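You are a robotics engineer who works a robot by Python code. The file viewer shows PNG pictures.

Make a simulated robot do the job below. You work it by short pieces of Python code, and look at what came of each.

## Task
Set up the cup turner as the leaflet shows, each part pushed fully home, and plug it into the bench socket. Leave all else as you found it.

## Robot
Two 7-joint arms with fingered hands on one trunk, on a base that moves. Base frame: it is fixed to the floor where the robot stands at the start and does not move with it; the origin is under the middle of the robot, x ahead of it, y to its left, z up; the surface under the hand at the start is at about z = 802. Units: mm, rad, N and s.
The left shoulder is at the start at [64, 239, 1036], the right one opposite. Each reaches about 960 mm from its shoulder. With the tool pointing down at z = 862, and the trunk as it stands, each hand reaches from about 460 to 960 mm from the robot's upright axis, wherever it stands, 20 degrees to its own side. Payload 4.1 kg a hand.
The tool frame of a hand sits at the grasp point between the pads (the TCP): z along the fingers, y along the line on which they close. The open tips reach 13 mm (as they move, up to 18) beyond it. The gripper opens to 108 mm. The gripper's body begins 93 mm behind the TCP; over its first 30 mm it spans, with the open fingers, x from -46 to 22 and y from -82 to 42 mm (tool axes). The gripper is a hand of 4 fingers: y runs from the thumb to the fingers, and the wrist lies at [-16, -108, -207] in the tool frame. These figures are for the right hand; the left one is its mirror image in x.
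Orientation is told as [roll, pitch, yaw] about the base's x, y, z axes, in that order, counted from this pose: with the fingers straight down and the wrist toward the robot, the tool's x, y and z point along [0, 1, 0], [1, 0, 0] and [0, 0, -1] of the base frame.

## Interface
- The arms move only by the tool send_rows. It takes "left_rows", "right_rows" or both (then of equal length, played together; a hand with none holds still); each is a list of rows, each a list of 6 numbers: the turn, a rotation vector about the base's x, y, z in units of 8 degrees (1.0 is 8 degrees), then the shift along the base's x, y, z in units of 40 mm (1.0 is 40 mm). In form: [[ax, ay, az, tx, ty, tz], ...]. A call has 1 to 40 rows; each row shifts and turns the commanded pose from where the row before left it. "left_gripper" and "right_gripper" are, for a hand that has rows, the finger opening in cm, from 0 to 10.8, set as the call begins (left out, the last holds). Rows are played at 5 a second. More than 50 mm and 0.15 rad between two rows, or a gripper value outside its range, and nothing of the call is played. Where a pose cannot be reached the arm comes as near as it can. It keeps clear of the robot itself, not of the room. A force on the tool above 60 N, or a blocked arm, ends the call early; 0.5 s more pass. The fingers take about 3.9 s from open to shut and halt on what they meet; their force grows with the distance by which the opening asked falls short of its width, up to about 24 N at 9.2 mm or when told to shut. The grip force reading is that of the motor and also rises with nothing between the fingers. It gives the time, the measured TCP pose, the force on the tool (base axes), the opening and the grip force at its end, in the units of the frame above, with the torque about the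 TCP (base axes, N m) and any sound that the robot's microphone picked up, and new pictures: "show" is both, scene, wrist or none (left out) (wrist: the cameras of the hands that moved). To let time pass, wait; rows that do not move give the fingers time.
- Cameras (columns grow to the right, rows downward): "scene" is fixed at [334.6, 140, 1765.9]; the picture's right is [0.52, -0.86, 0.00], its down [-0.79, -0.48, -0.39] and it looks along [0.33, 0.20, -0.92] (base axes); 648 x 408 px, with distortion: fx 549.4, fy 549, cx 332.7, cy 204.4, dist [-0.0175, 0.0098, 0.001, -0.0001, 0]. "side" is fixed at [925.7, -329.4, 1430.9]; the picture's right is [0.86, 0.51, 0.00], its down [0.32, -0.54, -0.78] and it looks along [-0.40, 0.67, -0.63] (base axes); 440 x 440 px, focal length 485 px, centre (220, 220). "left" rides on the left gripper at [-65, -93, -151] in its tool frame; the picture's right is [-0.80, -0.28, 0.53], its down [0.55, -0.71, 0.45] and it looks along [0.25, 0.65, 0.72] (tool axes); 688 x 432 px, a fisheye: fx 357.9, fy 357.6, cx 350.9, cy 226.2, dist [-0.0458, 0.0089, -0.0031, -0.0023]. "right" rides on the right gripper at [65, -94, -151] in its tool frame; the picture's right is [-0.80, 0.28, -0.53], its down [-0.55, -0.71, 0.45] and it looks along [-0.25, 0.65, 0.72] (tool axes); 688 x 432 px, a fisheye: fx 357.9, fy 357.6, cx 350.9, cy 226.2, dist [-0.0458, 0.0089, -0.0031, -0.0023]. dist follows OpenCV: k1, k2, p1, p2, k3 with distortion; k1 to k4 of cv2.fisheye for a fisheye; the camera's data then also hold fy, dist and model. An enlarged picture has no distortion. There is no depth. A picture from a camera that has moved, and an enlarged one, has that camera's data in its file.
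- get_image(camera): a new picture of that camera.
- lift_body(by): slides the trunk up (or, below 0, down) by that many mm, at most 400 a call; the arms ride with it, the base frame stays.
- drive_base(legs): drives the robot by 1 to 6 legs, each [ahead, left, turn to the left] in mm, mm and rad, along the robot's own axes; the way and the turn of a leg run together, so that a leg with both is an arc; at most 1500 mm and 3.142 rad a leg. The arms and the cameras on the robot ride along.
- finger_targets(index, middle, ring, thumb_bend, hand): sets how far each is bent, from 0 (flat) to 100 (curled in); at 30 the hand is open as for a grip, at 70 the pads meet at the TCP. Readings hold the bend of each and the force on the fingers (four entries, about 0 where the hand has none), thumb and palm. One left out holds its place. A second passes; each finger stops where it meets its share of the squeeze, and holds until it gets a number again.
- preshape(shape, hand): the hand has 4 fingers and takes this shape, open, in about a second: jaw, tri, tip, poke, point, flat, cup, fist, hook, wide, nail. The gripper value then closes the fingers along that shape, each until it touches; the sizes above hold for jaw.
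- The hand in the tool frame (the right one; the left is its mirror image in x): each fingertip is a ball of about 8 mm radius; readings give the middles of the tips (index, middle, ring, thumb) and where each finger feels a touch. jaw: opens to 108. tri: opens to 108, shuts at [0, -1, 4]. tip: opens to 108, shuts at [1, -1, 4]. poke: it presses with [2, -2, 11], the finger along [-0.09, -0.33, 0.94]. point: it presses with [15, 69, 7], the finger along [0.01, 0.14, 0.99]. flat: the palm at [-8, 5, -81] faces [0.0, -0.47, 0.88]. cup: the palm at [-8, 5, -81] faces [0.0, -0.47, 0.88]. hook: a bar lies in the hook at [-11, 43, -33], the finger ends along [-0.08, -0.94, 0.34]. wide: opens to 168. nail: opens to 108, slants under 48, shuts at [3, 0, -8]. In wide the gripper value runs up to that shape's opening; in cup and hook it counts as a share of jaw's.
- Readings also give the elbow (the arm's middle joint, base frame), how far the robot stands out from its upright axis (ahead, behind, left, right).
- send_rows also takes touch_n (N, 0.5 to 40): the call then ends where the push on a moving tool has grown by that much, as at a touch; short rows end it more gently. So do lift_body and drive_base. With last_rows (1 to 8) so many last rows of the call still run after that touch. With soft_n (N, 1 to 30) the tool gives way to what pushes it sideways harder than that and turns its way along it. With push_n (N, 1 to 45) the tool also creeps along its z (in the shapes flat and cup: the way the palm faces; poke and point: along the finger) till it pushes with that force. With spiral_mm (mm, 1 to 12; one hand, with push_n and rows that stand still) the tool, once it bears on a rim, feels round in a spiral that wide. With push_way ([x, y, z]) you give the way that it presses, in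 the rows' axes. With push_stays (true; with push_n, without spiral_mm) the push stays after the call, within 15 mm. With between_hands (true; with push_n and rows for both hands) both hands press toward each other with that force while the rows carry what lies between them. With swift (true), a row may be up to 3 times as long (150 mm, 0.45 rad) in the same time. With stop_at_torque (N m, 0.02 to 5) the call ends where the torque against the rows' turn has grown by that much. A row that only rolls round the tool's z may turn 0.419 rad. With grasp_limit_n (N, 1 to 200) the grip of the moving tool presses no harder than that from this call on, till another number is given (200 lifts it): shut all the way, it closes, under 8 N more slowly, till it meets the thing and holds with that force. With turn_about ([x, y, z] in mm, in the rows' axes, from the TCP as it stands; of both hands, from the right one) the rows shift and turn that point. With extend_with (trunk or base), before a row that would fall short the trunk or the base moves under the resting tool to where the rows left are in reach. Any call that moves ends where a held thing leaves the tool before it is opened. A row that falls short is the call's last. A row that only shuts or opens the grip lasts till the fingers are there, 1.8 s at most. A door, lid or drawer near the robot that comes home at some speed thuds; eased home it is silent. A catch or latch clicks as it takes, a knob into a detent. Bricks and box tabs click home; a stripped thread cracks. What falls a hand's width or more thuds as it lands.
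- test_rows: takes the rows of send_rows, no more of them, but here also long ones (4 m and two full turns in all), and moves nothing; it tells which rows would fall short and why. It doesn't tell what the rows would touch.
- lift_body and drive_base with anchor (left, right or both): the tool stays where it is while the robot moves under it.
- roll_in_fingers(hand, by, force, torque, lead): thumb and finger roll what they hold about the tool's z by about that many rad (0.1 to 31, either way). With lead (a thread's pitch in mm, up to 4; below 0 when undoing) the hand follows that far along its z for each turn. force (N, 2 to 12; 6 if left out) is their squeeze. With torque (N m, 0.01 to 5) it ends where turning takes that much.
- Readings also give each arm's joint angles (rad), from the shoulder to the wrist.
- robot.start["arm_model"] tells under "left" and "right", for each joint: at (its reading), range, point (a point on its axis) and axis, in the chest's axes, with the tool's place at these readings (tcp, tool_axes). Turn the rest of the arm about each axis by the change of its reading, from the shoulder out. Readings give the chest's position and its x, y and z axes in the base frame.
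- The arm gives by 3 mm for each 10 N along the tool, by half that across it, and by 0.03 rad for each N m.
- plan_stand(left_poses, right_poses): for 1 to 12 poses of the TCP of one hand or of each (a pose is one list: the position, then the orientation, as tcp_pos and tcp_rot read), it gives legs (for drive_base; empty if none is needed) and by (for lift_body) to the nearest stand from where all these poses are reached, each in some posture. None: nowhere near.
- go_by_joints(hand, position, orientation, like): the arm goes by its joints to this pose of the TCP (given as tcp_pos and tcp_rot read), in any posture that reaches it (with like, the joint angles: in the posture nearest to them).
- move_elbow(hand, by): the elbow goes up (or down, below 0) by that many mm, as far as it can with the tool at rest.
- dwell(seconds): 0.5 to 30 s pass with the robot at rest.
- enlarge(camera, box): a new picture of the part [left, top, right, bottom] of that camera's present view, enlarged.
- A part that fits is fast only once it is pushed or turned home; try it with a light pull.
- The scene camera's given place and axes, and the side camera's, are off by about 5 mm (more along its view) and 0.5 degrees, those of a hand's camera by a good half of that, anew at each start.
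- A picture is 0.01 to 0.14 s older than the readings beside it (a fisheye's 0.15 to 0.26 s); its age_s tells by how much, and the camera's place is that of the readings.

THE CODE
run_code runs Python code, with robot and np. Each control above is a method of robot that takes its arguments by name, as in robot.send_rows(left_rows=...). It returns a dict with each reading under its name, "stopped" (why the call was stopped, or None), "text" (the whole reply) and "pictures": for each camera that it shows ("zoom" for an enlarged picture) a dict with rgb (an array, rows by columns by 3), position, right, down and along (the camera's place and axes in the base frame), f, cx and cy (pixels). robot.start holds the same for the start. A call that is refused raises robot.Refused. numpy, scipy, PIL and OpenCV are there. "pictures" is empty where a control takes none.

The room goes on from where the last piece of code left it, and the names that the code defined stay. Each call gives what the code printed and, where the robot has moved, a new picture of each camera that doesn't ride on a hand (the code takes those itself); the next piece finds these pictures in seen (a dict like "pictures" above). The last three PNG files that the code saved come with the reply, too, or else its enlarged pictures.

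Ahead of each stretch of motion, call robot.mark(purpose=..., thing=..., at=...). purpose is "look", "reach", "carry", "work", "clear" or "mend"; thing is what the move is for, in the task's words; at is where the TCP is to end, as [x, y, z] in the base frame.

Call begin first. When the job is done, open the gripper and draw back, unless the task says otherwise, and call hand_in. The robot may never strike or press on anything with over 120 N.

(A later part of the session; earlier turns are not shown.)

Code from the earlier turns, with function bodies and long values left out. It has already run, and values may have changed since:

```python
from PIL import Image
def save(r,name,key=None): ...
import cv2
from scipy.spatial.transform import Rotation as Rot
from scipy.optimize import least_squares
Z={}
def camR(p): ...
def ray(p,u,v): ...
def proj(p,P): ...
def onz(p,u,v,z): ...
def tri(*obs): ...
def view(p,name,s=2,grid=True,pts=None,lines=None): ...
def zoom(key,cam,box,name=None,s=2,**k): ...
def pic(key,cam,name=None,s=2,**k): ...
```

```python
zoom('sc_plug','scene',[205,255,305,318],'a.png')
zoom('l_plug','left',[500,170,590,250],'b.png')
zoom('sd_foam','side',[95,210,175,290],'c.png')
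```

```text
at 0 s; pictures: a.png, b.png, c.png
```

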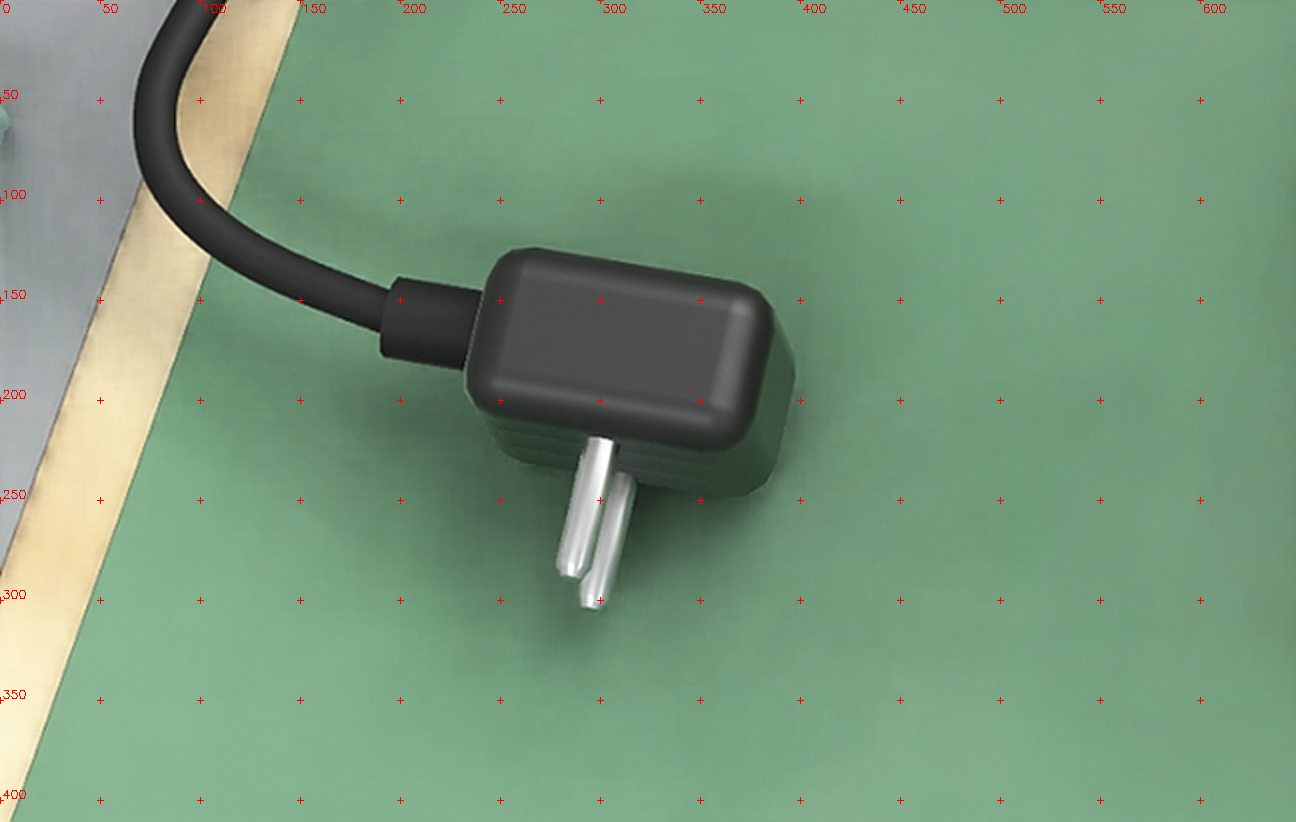

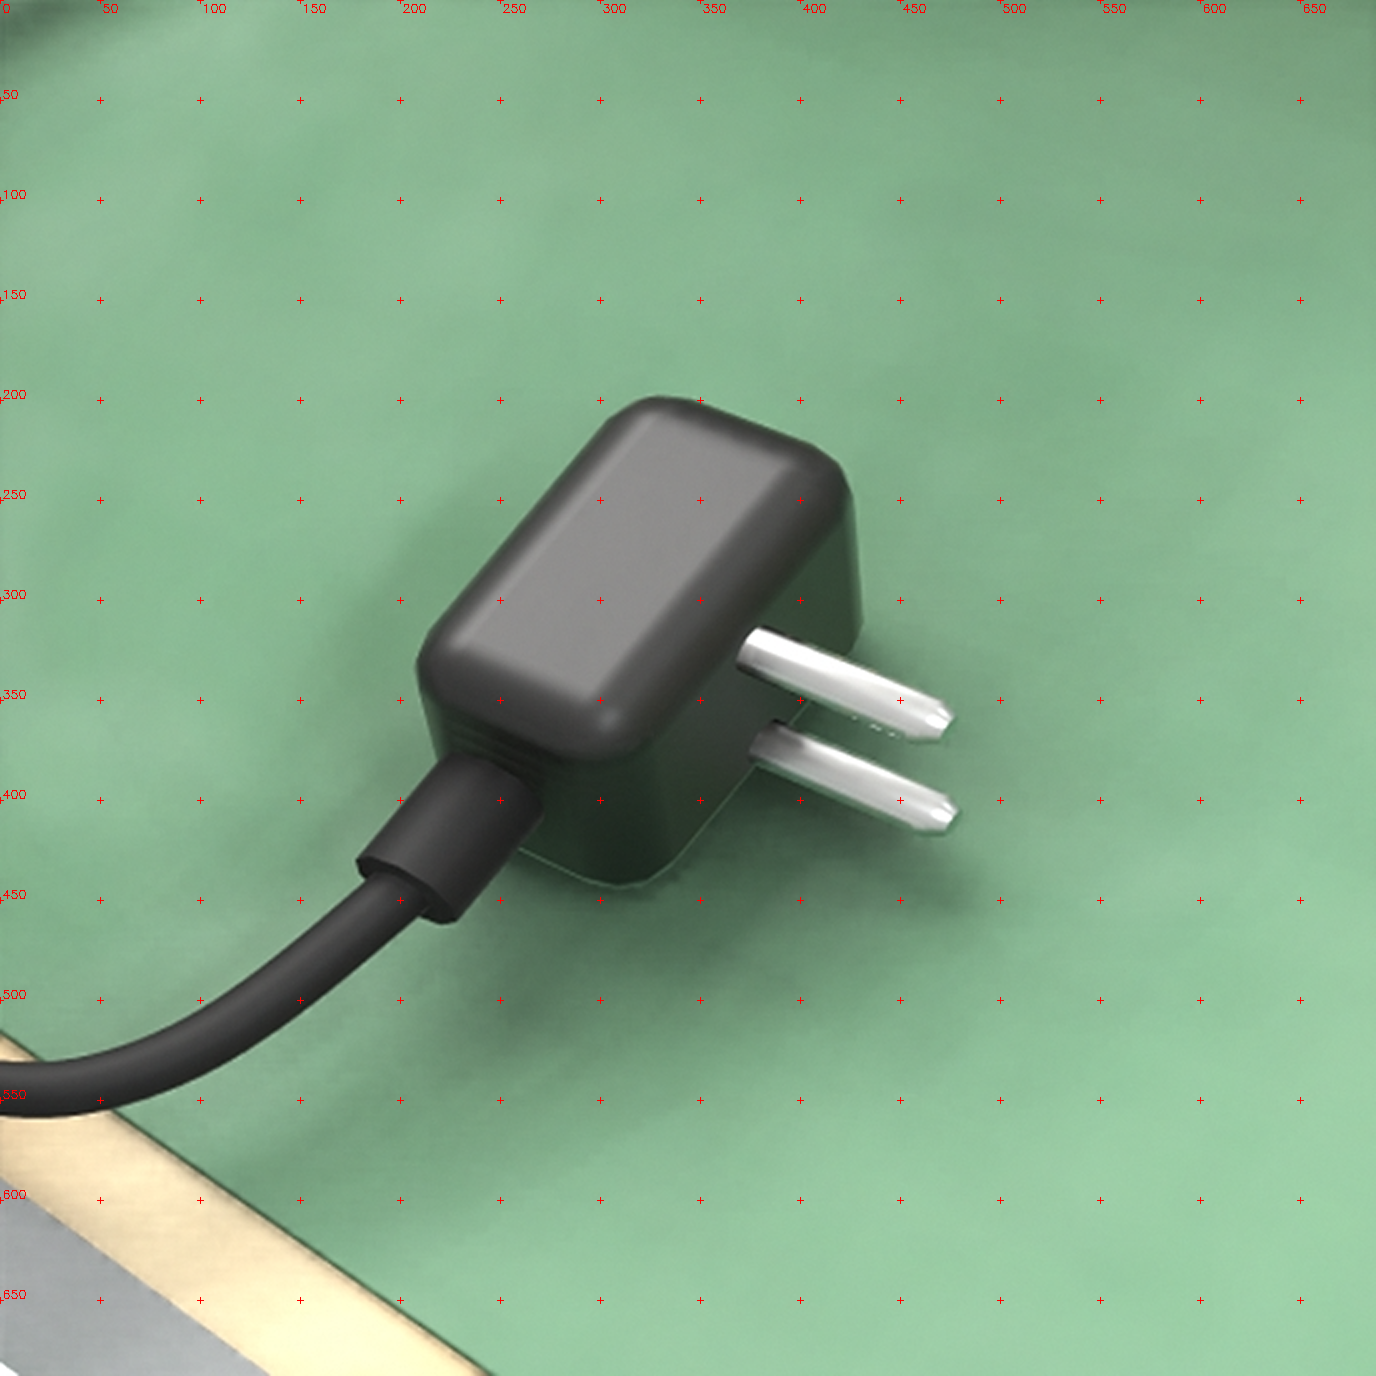

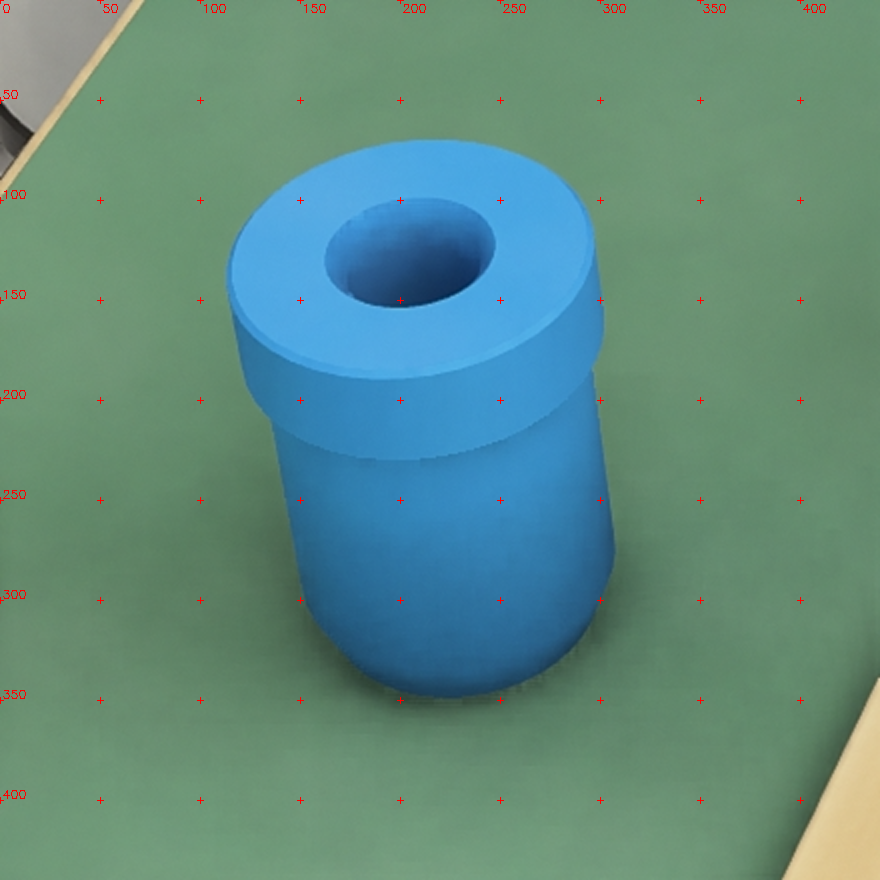

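```python
def O(k,x,y,s=2): return (Z[k],(x+.5)/s-.5,(y+.5)/s-.5)
OBS={
'holeL':[('sc_sock',524,577),('r_sock',552,1162),('l_sock',851,862)],
'holeR':[('sc_sock',646,607),('r_sock',621,1188),('l_sock',938,772)],
'e1f':[('sc_motor',886,699),('r_motor',1113,1014),('sd_board',490,104),('l_board',607,1069)],
'e1b':[('sc_motor',936,463),('r_motor',1169,815),('sd_board',660,137)],
'bcf':[('sc_motor',157,692),('r_motor',217,1036),('l_board',459,1325)],
'frm':[('r_motor',1236,1141),('sd_board',377,178),('l_board',720,1018)],
'brm':[('r_motor',1316,780),('sc_motor',1117,411),('sd_board',703,246)],
'fre':[('sd_board',236,488),('l_board',902,837)],
'bre':[('sd_board',598,575),('l_board',637,861)],
'e2f':[('sd_board',263,629),('l_board',891,784)],
'e2b':[('sd_board',469,680),('l_board',738,803)],
'bef':[('sd_board',85,699),('l_board',1049,741)],
'beb':[('sd_board',586,829),('l_board',683,792)],
'bcb':[('sd_motor',697,551),('l_board',233,1253)],
'foam':[('sd_foam',410,252),('l_board',933,1051)],
'pinU':[('sc_plug',569,573),('l_plug',948,724)],
'pinD':[('sc_plug',591,605),('l_plug',952,818)],
'T':[('sc_motor',227,535),('r_motor',281,817)],
'cpl':[('sc_motor',676,428),('r_motor',940,738),('sd_motor',333,533)],
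'tum':[('r_sock',786,863),('l_sock',203,322)],
'leafBL':[('l_board',177,1249)],
}
for k,o in OBS.items():
    if len(o)>1: print(k,*tri(*[O(*a) for a in o]))
```

```text
holeL [609.46 435.95 891.34] [5.68 4.41 3.71]
holeR [614.7  417.91 891.19] [5.53 4.32 3.71]
e1f [590.32 128.63 818.01] [5.99 3.41 2.69 3.63]
e1b [645.24 144.45 816.56] [4.36 4.08 3.28]
bcf [504.92 275.72 813.36] [6.4  3.58 5.47]
frm [579.46  83.54 818.07] [3.46 0.94 2.72]
brm [679.3  113.15 816.19] [3.94 4.38 3.15]
fre [612.91 -29.43 818.75] [0.73 0.73]
bre [715.46  -0.4  818.49] [0.85 0.85]
e2f [646.86 -60.79 819.14] [0.96 0.96]
e2b [703.31 -44.57 819.36] [1.48 1.48]
bef [616.12 -98.38 812.58] [1.29 1.29]
beb [749.1  -60.49 812.25] [1.16 1.16]
bcb [643.54 314.32 813.57] [0.27 0.27]
foam [466.84 144.45 879.78] [0.58 0.58]
pinU [446.11 374.49 839.28] [4.9 4.9]
pinD [446.36 374.3  820.03] [4.97 4.97]
T [529.19 273.18 875.61] [3.33 3.33]
cpl [599.86 197.44 886.99] [4.37 4.09 3.39]
tum [756.71 467.97 950.92] [0.57 0.57]
at 0 s; pictures: none, as the robot has not moved
```

```python
CAMS=['scene','side','left','right']
def camof(k):
    if k.startswith('sc'): return 'scene'
    if k.startswith('sd') or k.startswith('side'): return 'side'
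    return 'left' if k[0]=='l' else 'right'
CORR={c:np.zeros(6) for c in CAMS}
def orth(R):
    U,_,Vt=np.linalg.svd(R); return U@Vt
def cor(k,C=None):
    p=dict(Z[k]); c=(C or CORR)[camof(k)]
    R=orth(camR(p)).T
    p['position']=np.array(p['position'])+R@c[:3]
    R2=R@Rot.from_rotvec(c[3:]/1000).as_matrix()
    p['right'],p['down'],p['along']=R2.T
    return p
def O(k,x,y,s=2): return (cor(k),(x+.5)/s-.5,(y+.5)/s-.5)
def T3(*obs): return tri(*[O(*a) for a in obs])
PT={}
LEVEL=[['e1f','e1b','frm','brm','fre','bre','e2f','e2b'],['bcf','bef','beb','bcb'],['holeL','holeR']]
ZFIX={}
def BA(verbose=True):
    names=[k for k,o in OBS.items() if len(o)>1]
    X0=np.array([T3(*OBS[k])[0] for k in names])
    rows=[]
    for i,k in enumerate(names):
        for a in OBS[k]:
            p=Z[a[0]]; s=a[3] if len(a)>3 else 2
            R=orth(camR(p)).T
            q=dict(p); q['right'],q['down'],q['along']=np.eye(3)
            _,d=ray(q,(a[1]+.5)/s-.5,(a[2]+.5)/s-.5)
            rows.append((i,CAMS.index(camof(a[0])),R,np.array(p['position']),d,k,a[0]))
    I=np.array([r[0] for r in rows]);Ci=np.array([r[1] for r in rows]);Rs=np.array([r[2] for r in rows]);Ps=np.array([r[3] for r in rows]);Ds=np.array([r[4] for r in rows])
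    sig=np.array([[4,4,7,7,7,7]]*2+[[2.5,2.5,4,4,4,4]]*2,float)
    def obsres(x):
        c=x[:24].reshape(4,6);X=x[24:].reshape(-1,3)
        dR=Rot.from_rotvec(c[:,3:]/1000).as_matrix()
        o=Ps+np.einsum('nij,nj->ni',Rs,c[Ci,:3]); d=np.einsum('nij,njk,nk->ni',Rs,dR[Ci],Ds)
        v=X[I]-o; return v-d*(v*d).sum(1)[:,None]
    def f(x):
        c=x[:24].reshape(4,6);X=x[24:].reshape(-1,3)
        r=[obsres(x).ravel()/0.4,(c/sig).ravel()]
        for L in LEVEL:
            z=X[[names.index(n) for n in L],2]; r.append((z-z.mean())/0.4)
        for n,(z,s) in ZFIX.items(): r.append([(X[names.index(n),2]-z)/s])
        return np.concatenate(r)
    s=least_squares(f,np.r_[np.concatenate([CORR[c] for c in CAMS]),X0.ravel()],loss='soft_l1',f_scale=2)
    for i,c in enumerate(CAMS): CORR[c]=s.x[6*i:6*i+6]
    e=np.linalg.norm(obsres(s.x),axis=1)
    for i,k in enumerate(names):
        PT[k]=s.x[24+3*i:27+3*i]
        if verbose: print(k,PT[k],e[I==i])
    print(CORR, 'rms',np.sqrt((e**2).mean()))
BA()
zoom('l_rod','left',[590,0,688,70],'a.png')
zoom('sc_rod','scene',[540,260,640,340],'b.png')
zoom('r_tray','right',[240,330,440,432],'c.png')
```

```text
holeL [613.36 433.85 889.52] [0.11 0.11 0.21]
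holeR [618.47 415.66 889.53] [0.16 0.12 0.17]
e1f [590.85 125.7  818.67] [0.21 0.34 0.24 0.38]
e1b [646.71 141.5  818.88] [0.37 0.24 0.22]
bcf [507.   273.46 812.61] [0.52 0.14 0.46]
frm [577.63  81.65 818.33] [0.05 0.41 0.41]
brm [680.64 110.21 818.66] [0.15 0.11 0.03]
fre [610.08 -32.77 818.64] [0.3  0.29]
bre [712.9   -3.77 818.6 ] [0.13 0.15]
e2f [644.09 -64.11 818.88] [0.17 0.22]
e2b [700.71 -47.9  819.04] [0.42 0.47]
bef [ 613.23 -101.69  812.48] [0.13 0.16]
beb [746.55 -63.79 812.45] [0.06 0.1 ]
bcb [640.87 310.99 812.7 ] [0.13 0.1 ]
foam [463.76 141.09 879.38] [0.12 0.12]
pinU [451.42 371.04 829.79] [0.08 0.08]
pinD [451.69 370.91 810.09] [0.1 0.1]
T [528.13 265.99 899.43] [0.11 0.11]
cpl [601.43 194.4  889.66] [0.22 0.2  0.03]
tum [754.48 465.58 952.09] [0.28 0.28]
{'scene': array([ 2.72, -0.73,  1.59,  3.66,  5.62,  6.87]), 'side': array([ 1.2 , -0.38, -0.13, -2.09, -5.65,  1.18]), 'left': array([ 2.07,  1.11, -4.  ,  0.38,  0.49,  1.04]), 'right': array([-0.8 , -2.  , -0.13, -2.27,  1.51, -1.27])} rms 0.2357438660249884
at 0 s; pictures: a.png, b.png, c.png
```

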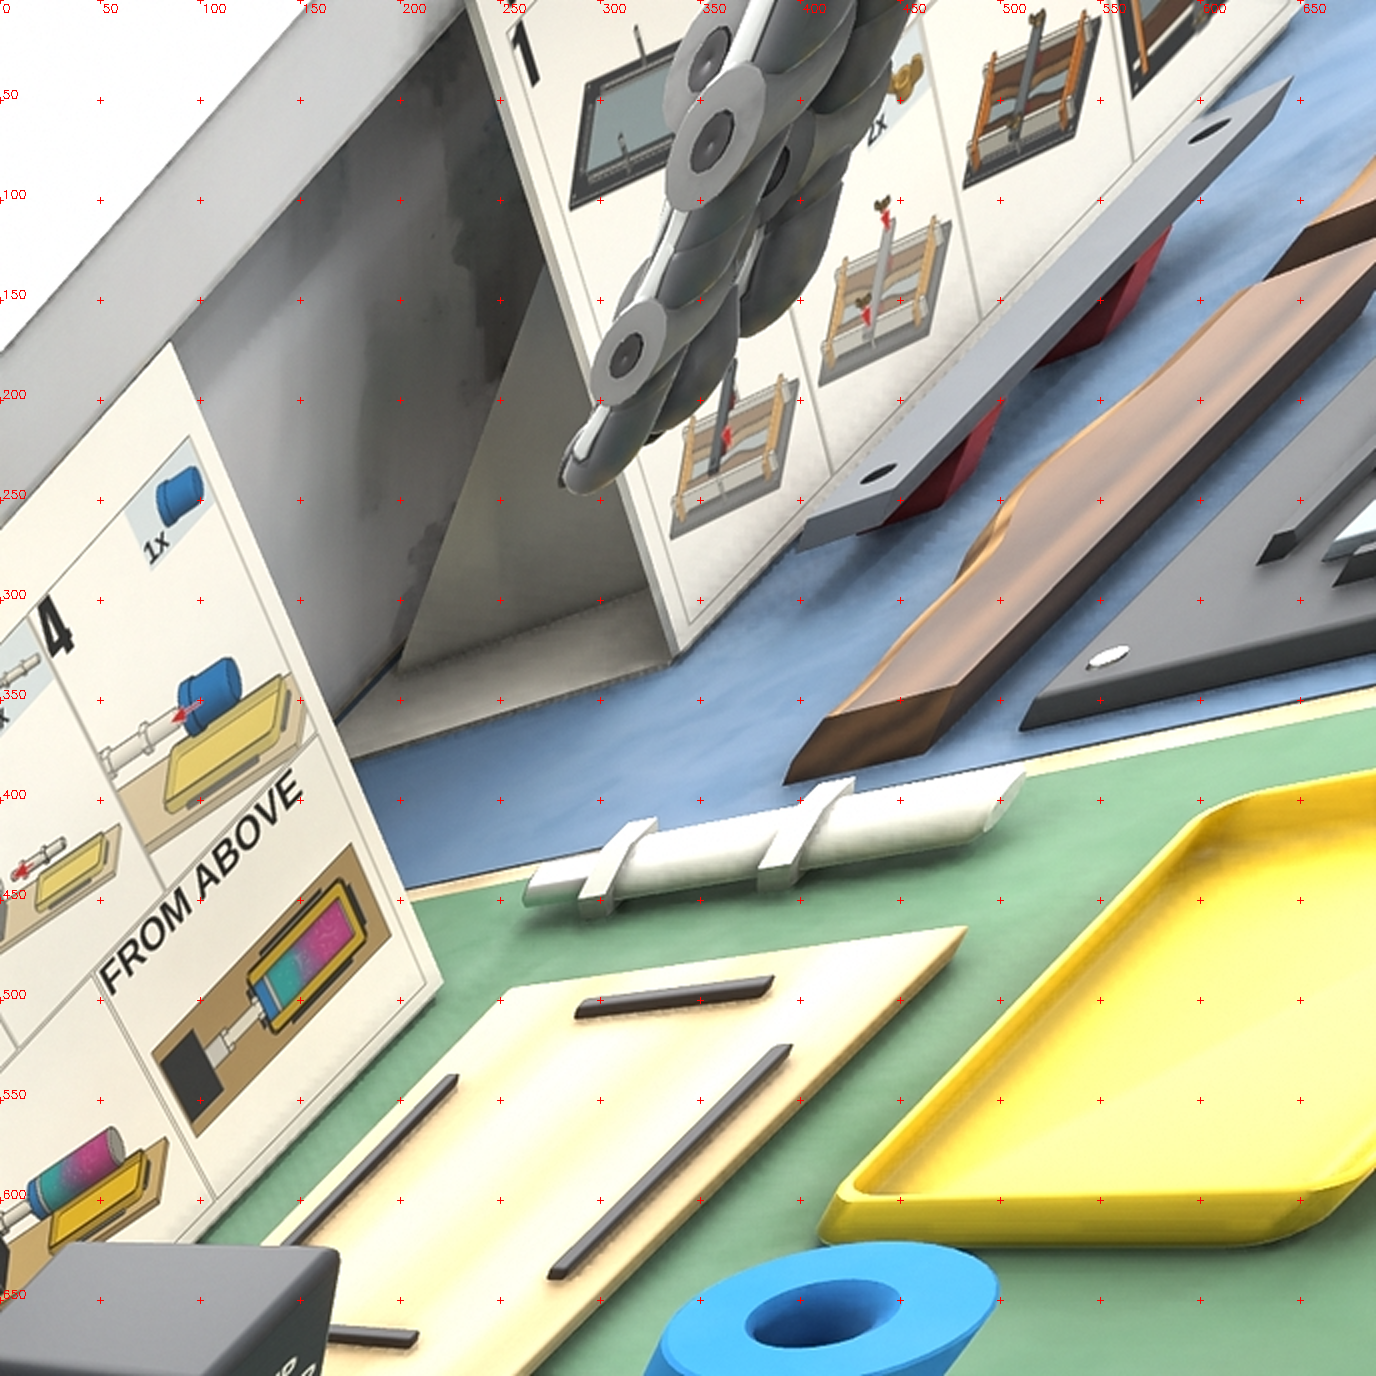

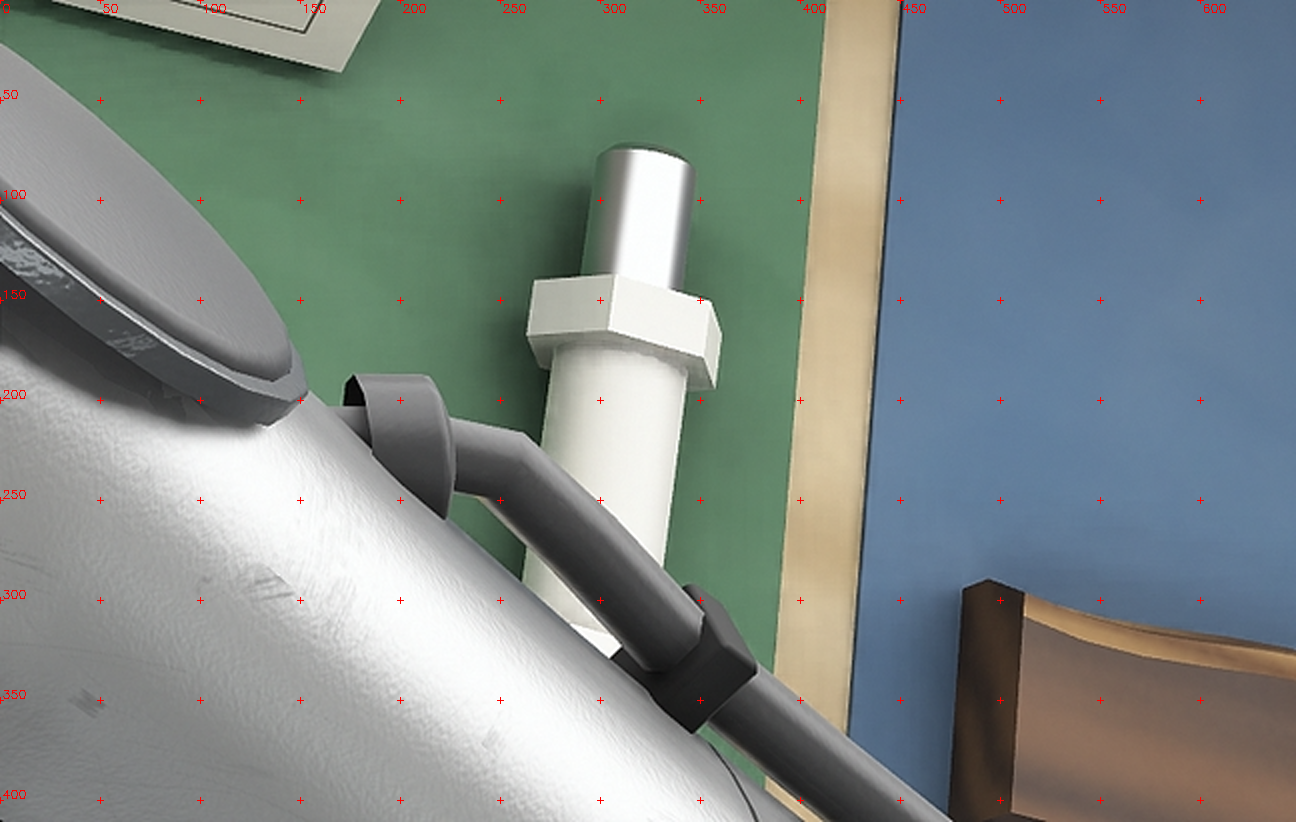

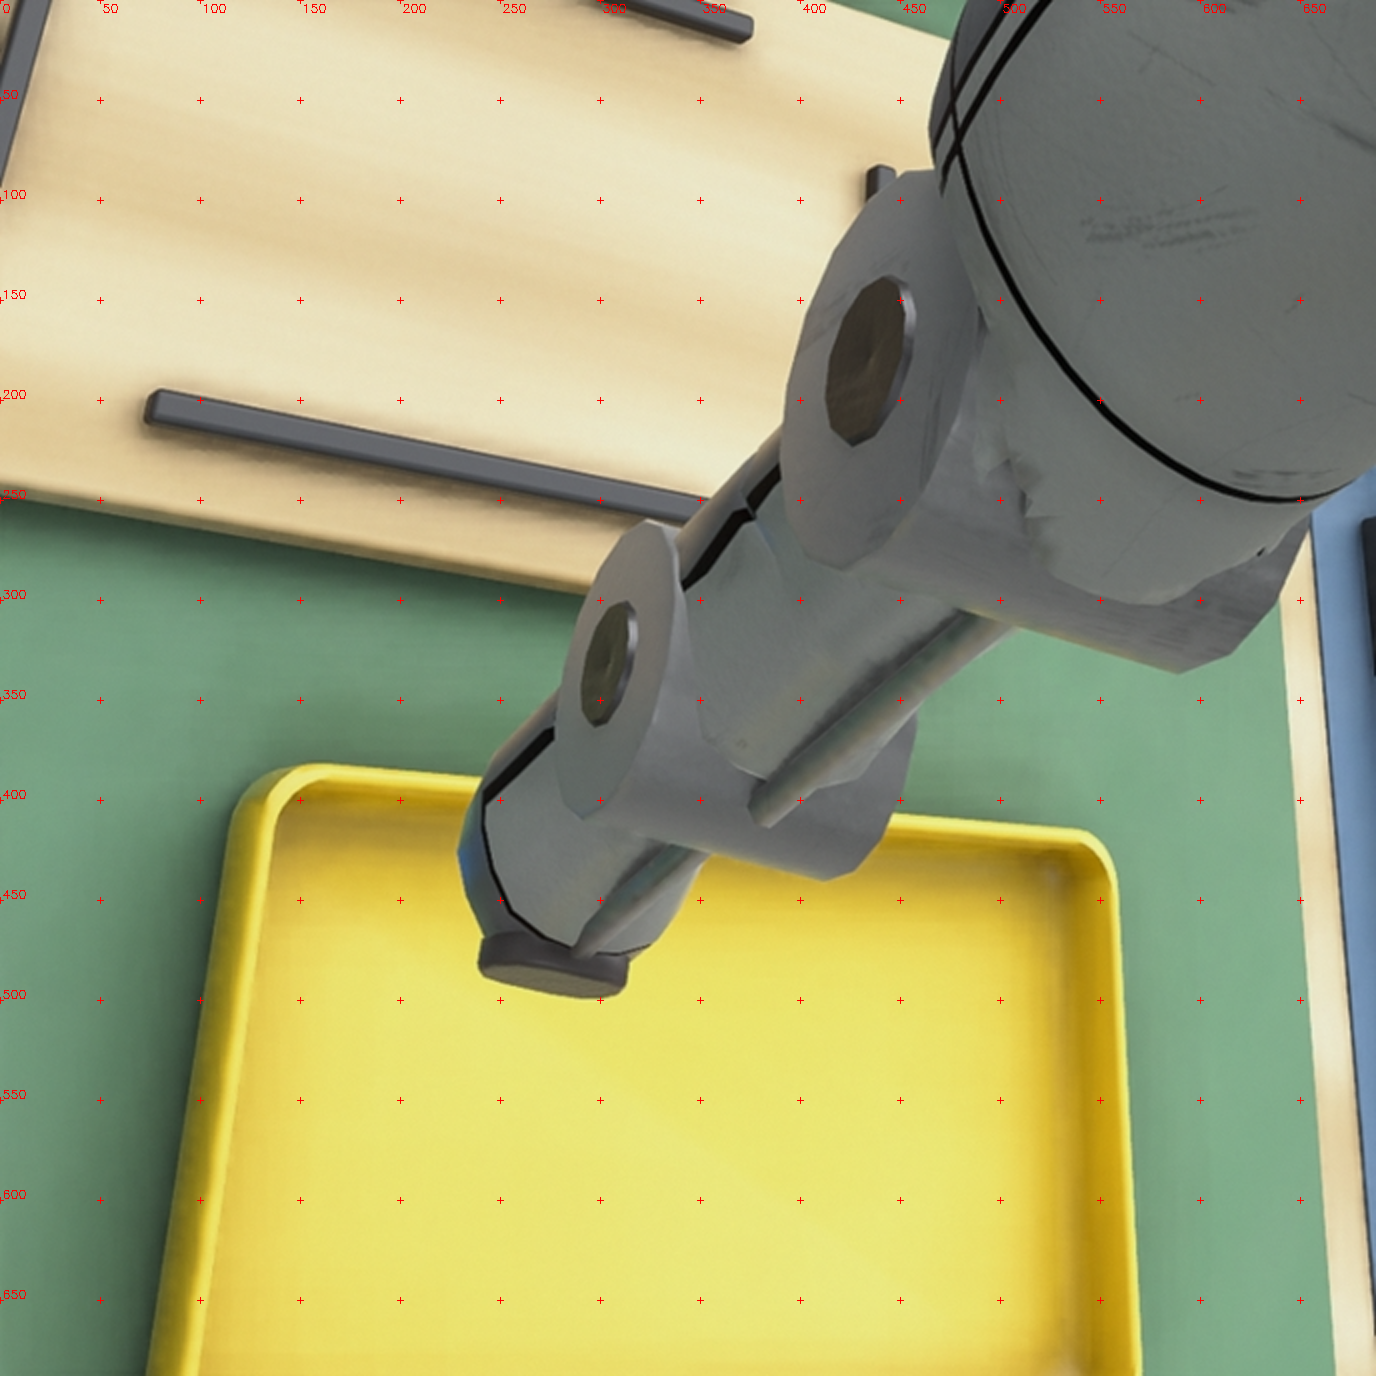

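```python
OBS['leafBR']=[('l_rod',442,985),('sc_rod',341,72),('l_board',629,787)]
OBS['leafBRi']=[('l_rod',426,984),('sc_rod',306,32)]
OBS['wood1']=[('l_rod',820,716),('sc_rod',1025,594)]
OBS['bre'].append(('r_tray',750,24)); OBS['e2b'].append(('r_tray',884,168)); OBS['frm'].append(('r_tray',156,403))
BA(False)
def Zp(k,x,y,z): return onz(*O(k,x,y),z)
def fitrect(E,x0,fix=None):
    def f(x):
        cx,cy,yaw,L,W,z=x; a=np.array([np.sin(yaw),-np.cos(yaw)]); b=np.array([np.cos(yaw),np.sin(yaw)])
        r=[]
        for k,side,u,v in E:
            d=Zp(k,u,v,z)[:2]-[cx,cy]
            r.append({'m':d@a+L/2,'e':d@a-L/2,'b':d@b-W/2,'f':d@b+W/2}[side])
        return r
    s=least_squares(f,x0); return s.x,s.fun
E=[('sd_tray','m',470,103),('sd_tray','m',725,152),('sd_tray','b',742,185),('sd_tray','b',470,745),('sd_tray','e',415,769),('sd_tray','e',110,695),('sd_tray','f',95,660),('sd_tray','f',420,128),
('r_tray','b',330,770),('r_tray','b',1070,835),('r_tray','m',258,840),('r_tray','m',182,1370),('r_tray','e',1113,890),('r_tray','e',1138,1370)]
tr,res=fitrect(E,[500,0,.3,200,95,818]); print(tr,np.degrees(tr[2]),res)
A_=(PT['bef']+PT['beb']-PT['bcf']-PT['bcb']); A_[2]=0; A_/=np.linalg.norm(A_); B_=np.array([-A_[1],A_[0],0]); UP=np.array([0,0,1.])
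yawB=np.arctan2(B_[1],B_[0]); print('A',A_,'yawB',np.degrees(yawB))
C0=PT['cpl'].copy()
def bf(P): d=np.array(P)-C0; return np.array([d@A_,d@B_,P[2]])
def fb(a,b,z): P=C0+a*A_+b*B_; P[2]=z; return P
for k in PT: print(k,PT[k],bf(PT[k]))
print('tray',bf([tr[0],tr[1],tr[5]]))
print('edge',[ (Zp('sd_tray',*q,800),bf(Zp('sd_tray',*q,800))) for q in [(300,0),(0,415)]])
print('back',[bf(onz(cor('scene0'),*q,800)) for q in [(27,26),(287,86)]])
print('rod',[(Zp('sc_rod',*q,816),bf(Zp('sc_rod',*q,816))) for q in [(645,160),(596,560)]], bf(Zp('l_rod',1006,801,816)),bf(Zp('l_rod',533,889,816)))
for nm,o in {'leafTL':[('scene0',361,61,1),('side0',398,133,1),('r_sock',1131,712)],'leafTR':[('scene0',637,122,1),('side0',405,363,1),('l_rod',171,342)]}.items():
    P,e=T3(*o); print(nm,P,bf(P),e)
print('leafBL',bf(Zp('l_sock',1333,630,804)))
```

```text
{'scene': array([ 3.67, -1.67,  2.85,  2.44,  4.3 ,  5.71]), 'side': array([ 0.71, -1.22, -0.21, -2.51, -5.18,  1.73]), 'left': array([ 2.27,  1.37, -3.98,  1.48,  0.28,  1.3 ]), 'right': array([-0.82, -1.92, -0.04, -2.07,  0.6 , -1.24])} rms 0.32721385165901445
[516.02 -67.7    0.31 185.74  95.19 821.05] 17.552369243677184 [ 0.16  0.5  -0.17  0.39 -0.07 -0.58  0.15 -0.15  0.15 -0.37 -0.33 -0.32  0.3   0.35]
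A [ 0.27 -0.96  0.  ] yawB 15.742175705692278
holeL [612.83 433.66 890.07] [-226.92   76.07  890.07]
holeR [617.94 415.51 890.07] [-208.06   76.06  890.07]
e1f [590.58 125.96 819.07] [ 63.21 -28.83 819.07]
e1b [646.4  141.83 819.2 ] [ 63.07  29.2  819.2 ]
bcf [506.77 273.52 813.01] [-101.56  -69.46  813.01]
frm [577.41  81.66 818.75] [102.26 -53.52 818.75]
brm [680.3  110.59 818.96] [102.33  53.36 818.96]
fre [609.61 -32.57 819.01] [220.95 -53.53 819.01]
bre [712.73  -3.69 819.1 ] [221.12  53.57 819.1 ]
e2f [643.6  -63.94 819.25] [260.36 -29.32 819.25]
e2b [699.94 -47.79 819.31] [260.11  29.29 819.31]
bef [ 612.71 -101.49  812.86] [288.12 -69.23 812.86]
beb [746.08 -63.74 812.86] [287.97  69.37 812.86]
bcb [640.7  310.95 813.11] [-101.25   69.6   813.11]
foam [463.39 141.42 879.72] [  13.81 -147.05  879.72]
pinU [451.31 370.93 829.86] [-210.36  -96.41  829.86]
pinD [451.57 370.8  810.21] [-210.17  -96.19  810.21]
T [527.89 265.94 900.11] [-88.54 -51.19 900.11]
cpl [601.18 194.61 890.03] [  0.     0.   890.03]
tum [753.7  465.28 952.64] [-219.13  220.24  952.64]
leafBR [790.44 -74.39 806.41] [310.26 109.18 806.41]
leafBRi [791.15 -65.04 812.58] [301.45 112.4  812.58]
wood1 [ 755.99 -201.99  825.02] [423.73  41.41 825.02]
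tray [ 229.37 -153.13  821.05]
edge [(array([362.23,  24.85, 800.  ]), array([  98.57, -276.04,  800.  ])), (array([ 404.55, -121.73,  800.  ]), array([ 251.13, -275.07,  800.  ]))]
back [array([-885.86,  363.15,  800.  ]), array([-282.19,  359.03,  800.  ])]
rod [(array([ 798.23, -123.59,  816.  ]), array([359.73, 103.33, 816.  ])), (array([ 727.65, -141.16,  816.  ]), array([357.49,  30.63, 816.  ]))] [353.57 -45.7  816.  ] [356.8  101.65 816.  ]
leafTL [ 821.06  372.01 1066.85] [-111.09  259.76 1066.85] [0.47 0.68 0.69]
leafTR [ 935.08  -33.19 1066.92] [ 309.84  259.57 1066.92] [1.13 0.57 1.28]
leafBL [-108.47  111.98  804.  ]
at 0 s; pictures: none, as the robot has not moved
```

```python
R0=np.array([[0,1,0],[1,0,0],[0,0,-1.]]).T
def Rof(rpy): return Rot.from_euler('xyz',rpy).as_matrix()@R0
def rpyof(R): return Rot.from_matrix(R@R0.T).as_euler('xyz')
def RV(v,deg): v=np.array(v,float); return Rot.from_rotvec(v/np.linalg.norm(v)*np.radians(deg)).as_matrix()
def Ryaw(deg): return RV(UP,deg)@R0
S=dict(robot.start)
def upd(r):
    S.update({k:v for k,v in r.items() if k!='pictures'}); return r
def pose(h): return np.array(S[h+'_tcp_pos'],float),Rof(S[h+'_tcp_rot'])
AM=robot.start['arm_model']
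def fk(h,q,chest=None):
    m=AM[h]; cp,cR=chest if chest is not None else (np.array(S['chest position']),np.array(S['chest axes']).T)
    R=cR.copy(); t=cp.copy(); pts=[];axs=[]
    for i in range(7):
        p=np.array(m['point'][i]); a=np.array(m['axis'][i]); a=a/np.linalg.norm(a)
        pts.append(R@p+t); axs.append(R@a)
        th=q[i]-m['at'][i]; K=np.array([[0,-a[2],a[1]],[a[2],0,-a[0]],[-a[1],a[0],0]])
        Ri=np.eye(3)+np.sin(th)*K+(1-np.cos(th))*K@K
        t=t+R@(p-Ri@p); R=R@Ri
    return R@np.array(m['tcp'])+t,R@orth(np.array(m['tool_axes']).T),np.array(pts),np.array(axs)
def ik(h,P,R,q0,chest=None,it=60,null=0.0):
    q=np.array(q0,float); lo,hi=np.array(AM[h]['range']).T
    for _ in range(it):
        p,Rr,pts,axs=fk(h,q,chest)
        e=np.r_[(P-p)/300,Rot.from_matrix(R@Rr.T).as_rotvec()]
        if np.linalg.norm(e)<1e-3 and _>2: break
        J=np.r_[np.cross(axs,p-pts).T/300,axs.T]
        Ji=J.T@np.linalg.inv(J@J.T+1e-3*np.eye(6))
        u=(q-(lo+hi)/2)/((hi-lo)/2)
        dq=Ji@e+((np.eye(7)-Ji@J)@(-null*u**7) if _<6 else 0)
        dq*=min(1,.4/abs(dq).max()); q=np.clip(q+dq,lo+.02,hi-.02)
    return q,np.linalg.norm(e)
def margin(h,q):
    lo,hi=np.array(AM[h]['range']).T; return np.minimum(q-lo,hi-q)
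from scipy.ndimage import gaussian_filter1d
def path(start,wps,v=36,w=0.125,blend=25,ease=True):
    """poses along a blended path through the waypoints"""
    W=[start]+list(wps); Ps=[W[0][0]];Qs=[Rot.from_matrix(W[0][1]).as_quat()]
    for (p0,r0),(p1,r1) in zip(W[:-1],W[1:]):
        rv=Rot.from_matrix(r1@r0.T).as_rotvec(); n=max(2,int(40*max(np.linalg.norm(p1-p0)/v,np.linalg.norm(rv)/w)))
        for t in np.linspace(0,1,n+1)[1:]:
            Ps.append(p0+(p1-p0)*t); q=(Rot.from_rotvec(rv*t)*Rot.from_matrix(r0)).as_quat(); Qs.append(q if q@Qs[-1]>0 else -q)
    X=np.c_[Ps,Qs]
    if len(W)>2 and blend>0:
        sg=blend/v*40/2; k=min(len(X)-1,int(4*sg)+1)
        Xp=np.r_[2*X[0]-X[k:0:-1],X,2*X[-1]-X[-2:-k-2:-1]]; Xs=gaussian_filter1d(Xp,sg,axis=0,mode='nearest')[k:-k]; Xs[0]=X[0];Xs[-1]=X[-1];X=Xs
    L=(len(X)-1)/40; n=max(1,int(np.ceil(L+(1.2 if ease and L>1 else 0))))
    wt=np.ones(n)
    if ease and n>2: wt[0]=.5;wt[-1]=.35
    s=np.cumsum(wt)/wt.sum()*(len(X)-1)
    Y=np.array([np.interp(s,np.arange(len(X)),X[:,j]) for j in range(7)]).T
    return [(y[:3],Rot.from_quat(y[3:]).as_matrix()) for y in Y]
def torows(start,poses):
    rows=[];p,R=start
    for p1,R1 in poses:
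        rows.append([*(np.degrees(Rot.from_matrix(R1@R.T).as_rotvec())/8),*((p1-p)/40)]); p,R=p1,R1
    return [[float(x) for x in r] for r in rows]
def test(h,wps,**k):
    st=pose(h); r=robot.test_rows(**{h+'_rows':torows(st,wps)}); print(r['text']); return r
def rep(h,r=None):
    p,R=pose(h)
    print(h,'t',S['clock'],'stop:',S['stopped'],'| pos',p,'bf',bf(p),'rpy',np.degrees(S[h+'_tcp_rot']),'\n  F',S[h+'_wrist_force'],'T',S[h+'_wrist_torque'],'w',S[h+'_grip_width'],'gf',S[h+'_grip_force'],'ff',S[h+'_finger forces'],'\n  tips',S[h+'_fingertips'],'q',S[h+'_joint angles'])
    if r is not None:
        for l in r['text'].split('\n'):
            if not l.startswith(('left_','right_','clock','trunk','robot x','stands','chest')) or 'mean' in l or 'touch' in l: print('  >',l)
def go(h,wps,grip=None,v=36,w=0.125,blend=25,hold=0,ease=True,start=None,quiet=False,**k):
    st=start or pose(h); rows=torows(st,path(st,wps,v,w,blend,ease))+[[0.]*6]*hold
    if grip is not None: k[h+'_gripper']=grip
    for i in range(0,len(rows),40):
        r=upd(robot.send_rows(**{h+'_rows':rows[i:i+40]},**k))
        if r['stopped']: break
    if not quiet: rep(h,r)
    return r
def still(h,n=1,grip=None,**k):
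    if grip is not None: k[h+'_gripper']=grip
    r=upd(robot.send_rows(**{h+'_rows':[[0.]*6]*n},**k)); rep(h,r); return r
def mark(purpose,thing,at): robot.mark(purpose=purpose,thing=thing,at=[float(x) for x in at])
for h in('left','right'):
    p,R,pts,_=fk(h,S[h+'_joint angles']); print(p,pose(h)[0],rpyof(R),pts)
yB=np.degrees(yawB)
Pt=np.array([516,-67.7,819.]); Rt=Ryaw(17.55)
test('right',[(Pt+[0,0,80],Rt),(Pt,Rt),(Pt+[0,0,50],Rt),(fb(161.7,0,870),Ryaw(yB)),(fb(161.7,0,830),Ryaw(yB)),(fb(161.7,0,900),Ryaw(yB)),(fb(357,45,900),Ryaw(yB-90)),(fb(357,45,820),Ryaw(yB-90)),(fb(357,45,900),Ryaw(yB-90)),(fb(100,0,893),Ryaw(yB)),(fb(30,0,893),Ryaw(yB))])
```

```text
[ 378.35  555.54 1053.22] [ 381.5  556.1 1049. ] [ 0. -0.  0.] [[  70.3   166.6  1035.61]
 [  64.6   240.   1036.35]
 [  51.47  352.97 1020.66]
 [  41.33  622.35 1007.37]
 [ 113.24  606.59 1089.43]
 [ 269.32  571.3  1259.79]
 [ 302.64  571.46 1215.93]]
[ 551.59   91.83 1055.  ] [ 553.8   92.5 1052.2] [ 0. -0.  0.] [[  70.3  -164.7  1035.6 ]
 [  90.98 -229.83 1063.  ]
 [ 196.6  -245.99 1105.12]
 [ 444.81 -252.96 1210.81]
 [ 480.21 -155.17 1247.28]
 [ 442.92   75.16 1261.76]
 [ 476.09   75.3  1217.86]]
every row is in reach
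right fingertips at the last pose, as now bent (base frame): [[665.0, 191.0, 890.0], [671.0, 173.0, 890.0], [676.0, 155.0, 894.0], [552.0, 142.0, 892.0]]
at 0 s; pictures: scene, side
```

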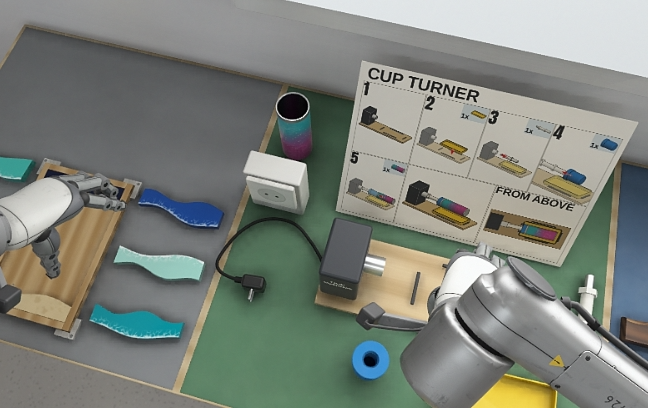

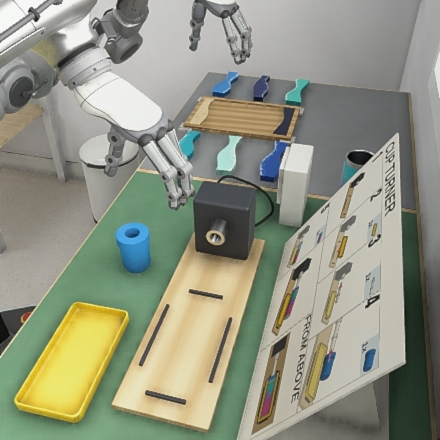

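```python
Rt=Ryaw(17.55)
Pt=np.array([516,-67.7,819.])+7*Rt[:,0]
mark('reach','tray',Pt)
go('right',[(Pt+[0,0,80],Rt),(Pt+[0,0,35],Rt)])
zoom('sd_t1','side',[0,230,200,430],'a.png')
pic('r_t1','right','b.png')
zoom('sc_t1','scene',[440,240,648,408],'c.png')
```

```text
right t 2.4 stop: None | pos [513.4 -60.7 854.2] bf [ 221.92 -153.75  854.2 ] rpy [-0.23  0.   17.3 ] 
  F [0.1, 0.7, 0.0] T [0.0, -0.04, -0.01] w 108.0 gf 0.1 ff [0.0, 0.0, 0.0, 0.0, 0.0, 0.0] 
  tips [[8.6, 61.3, 4.3], [-10.3, 61.8, 4.1], [-27.7, 62.6, 0.1], [-6.9, -61.1, 1.4]] q [1.442, 0.949, -1.164, 2.159, -2.066, 1.381, -1.885]
  > right joints allow a turn about the tool's z of: [5.411, -0.698]
at 2 s; pictures: scene, side, a.png, b.png, c.png
```

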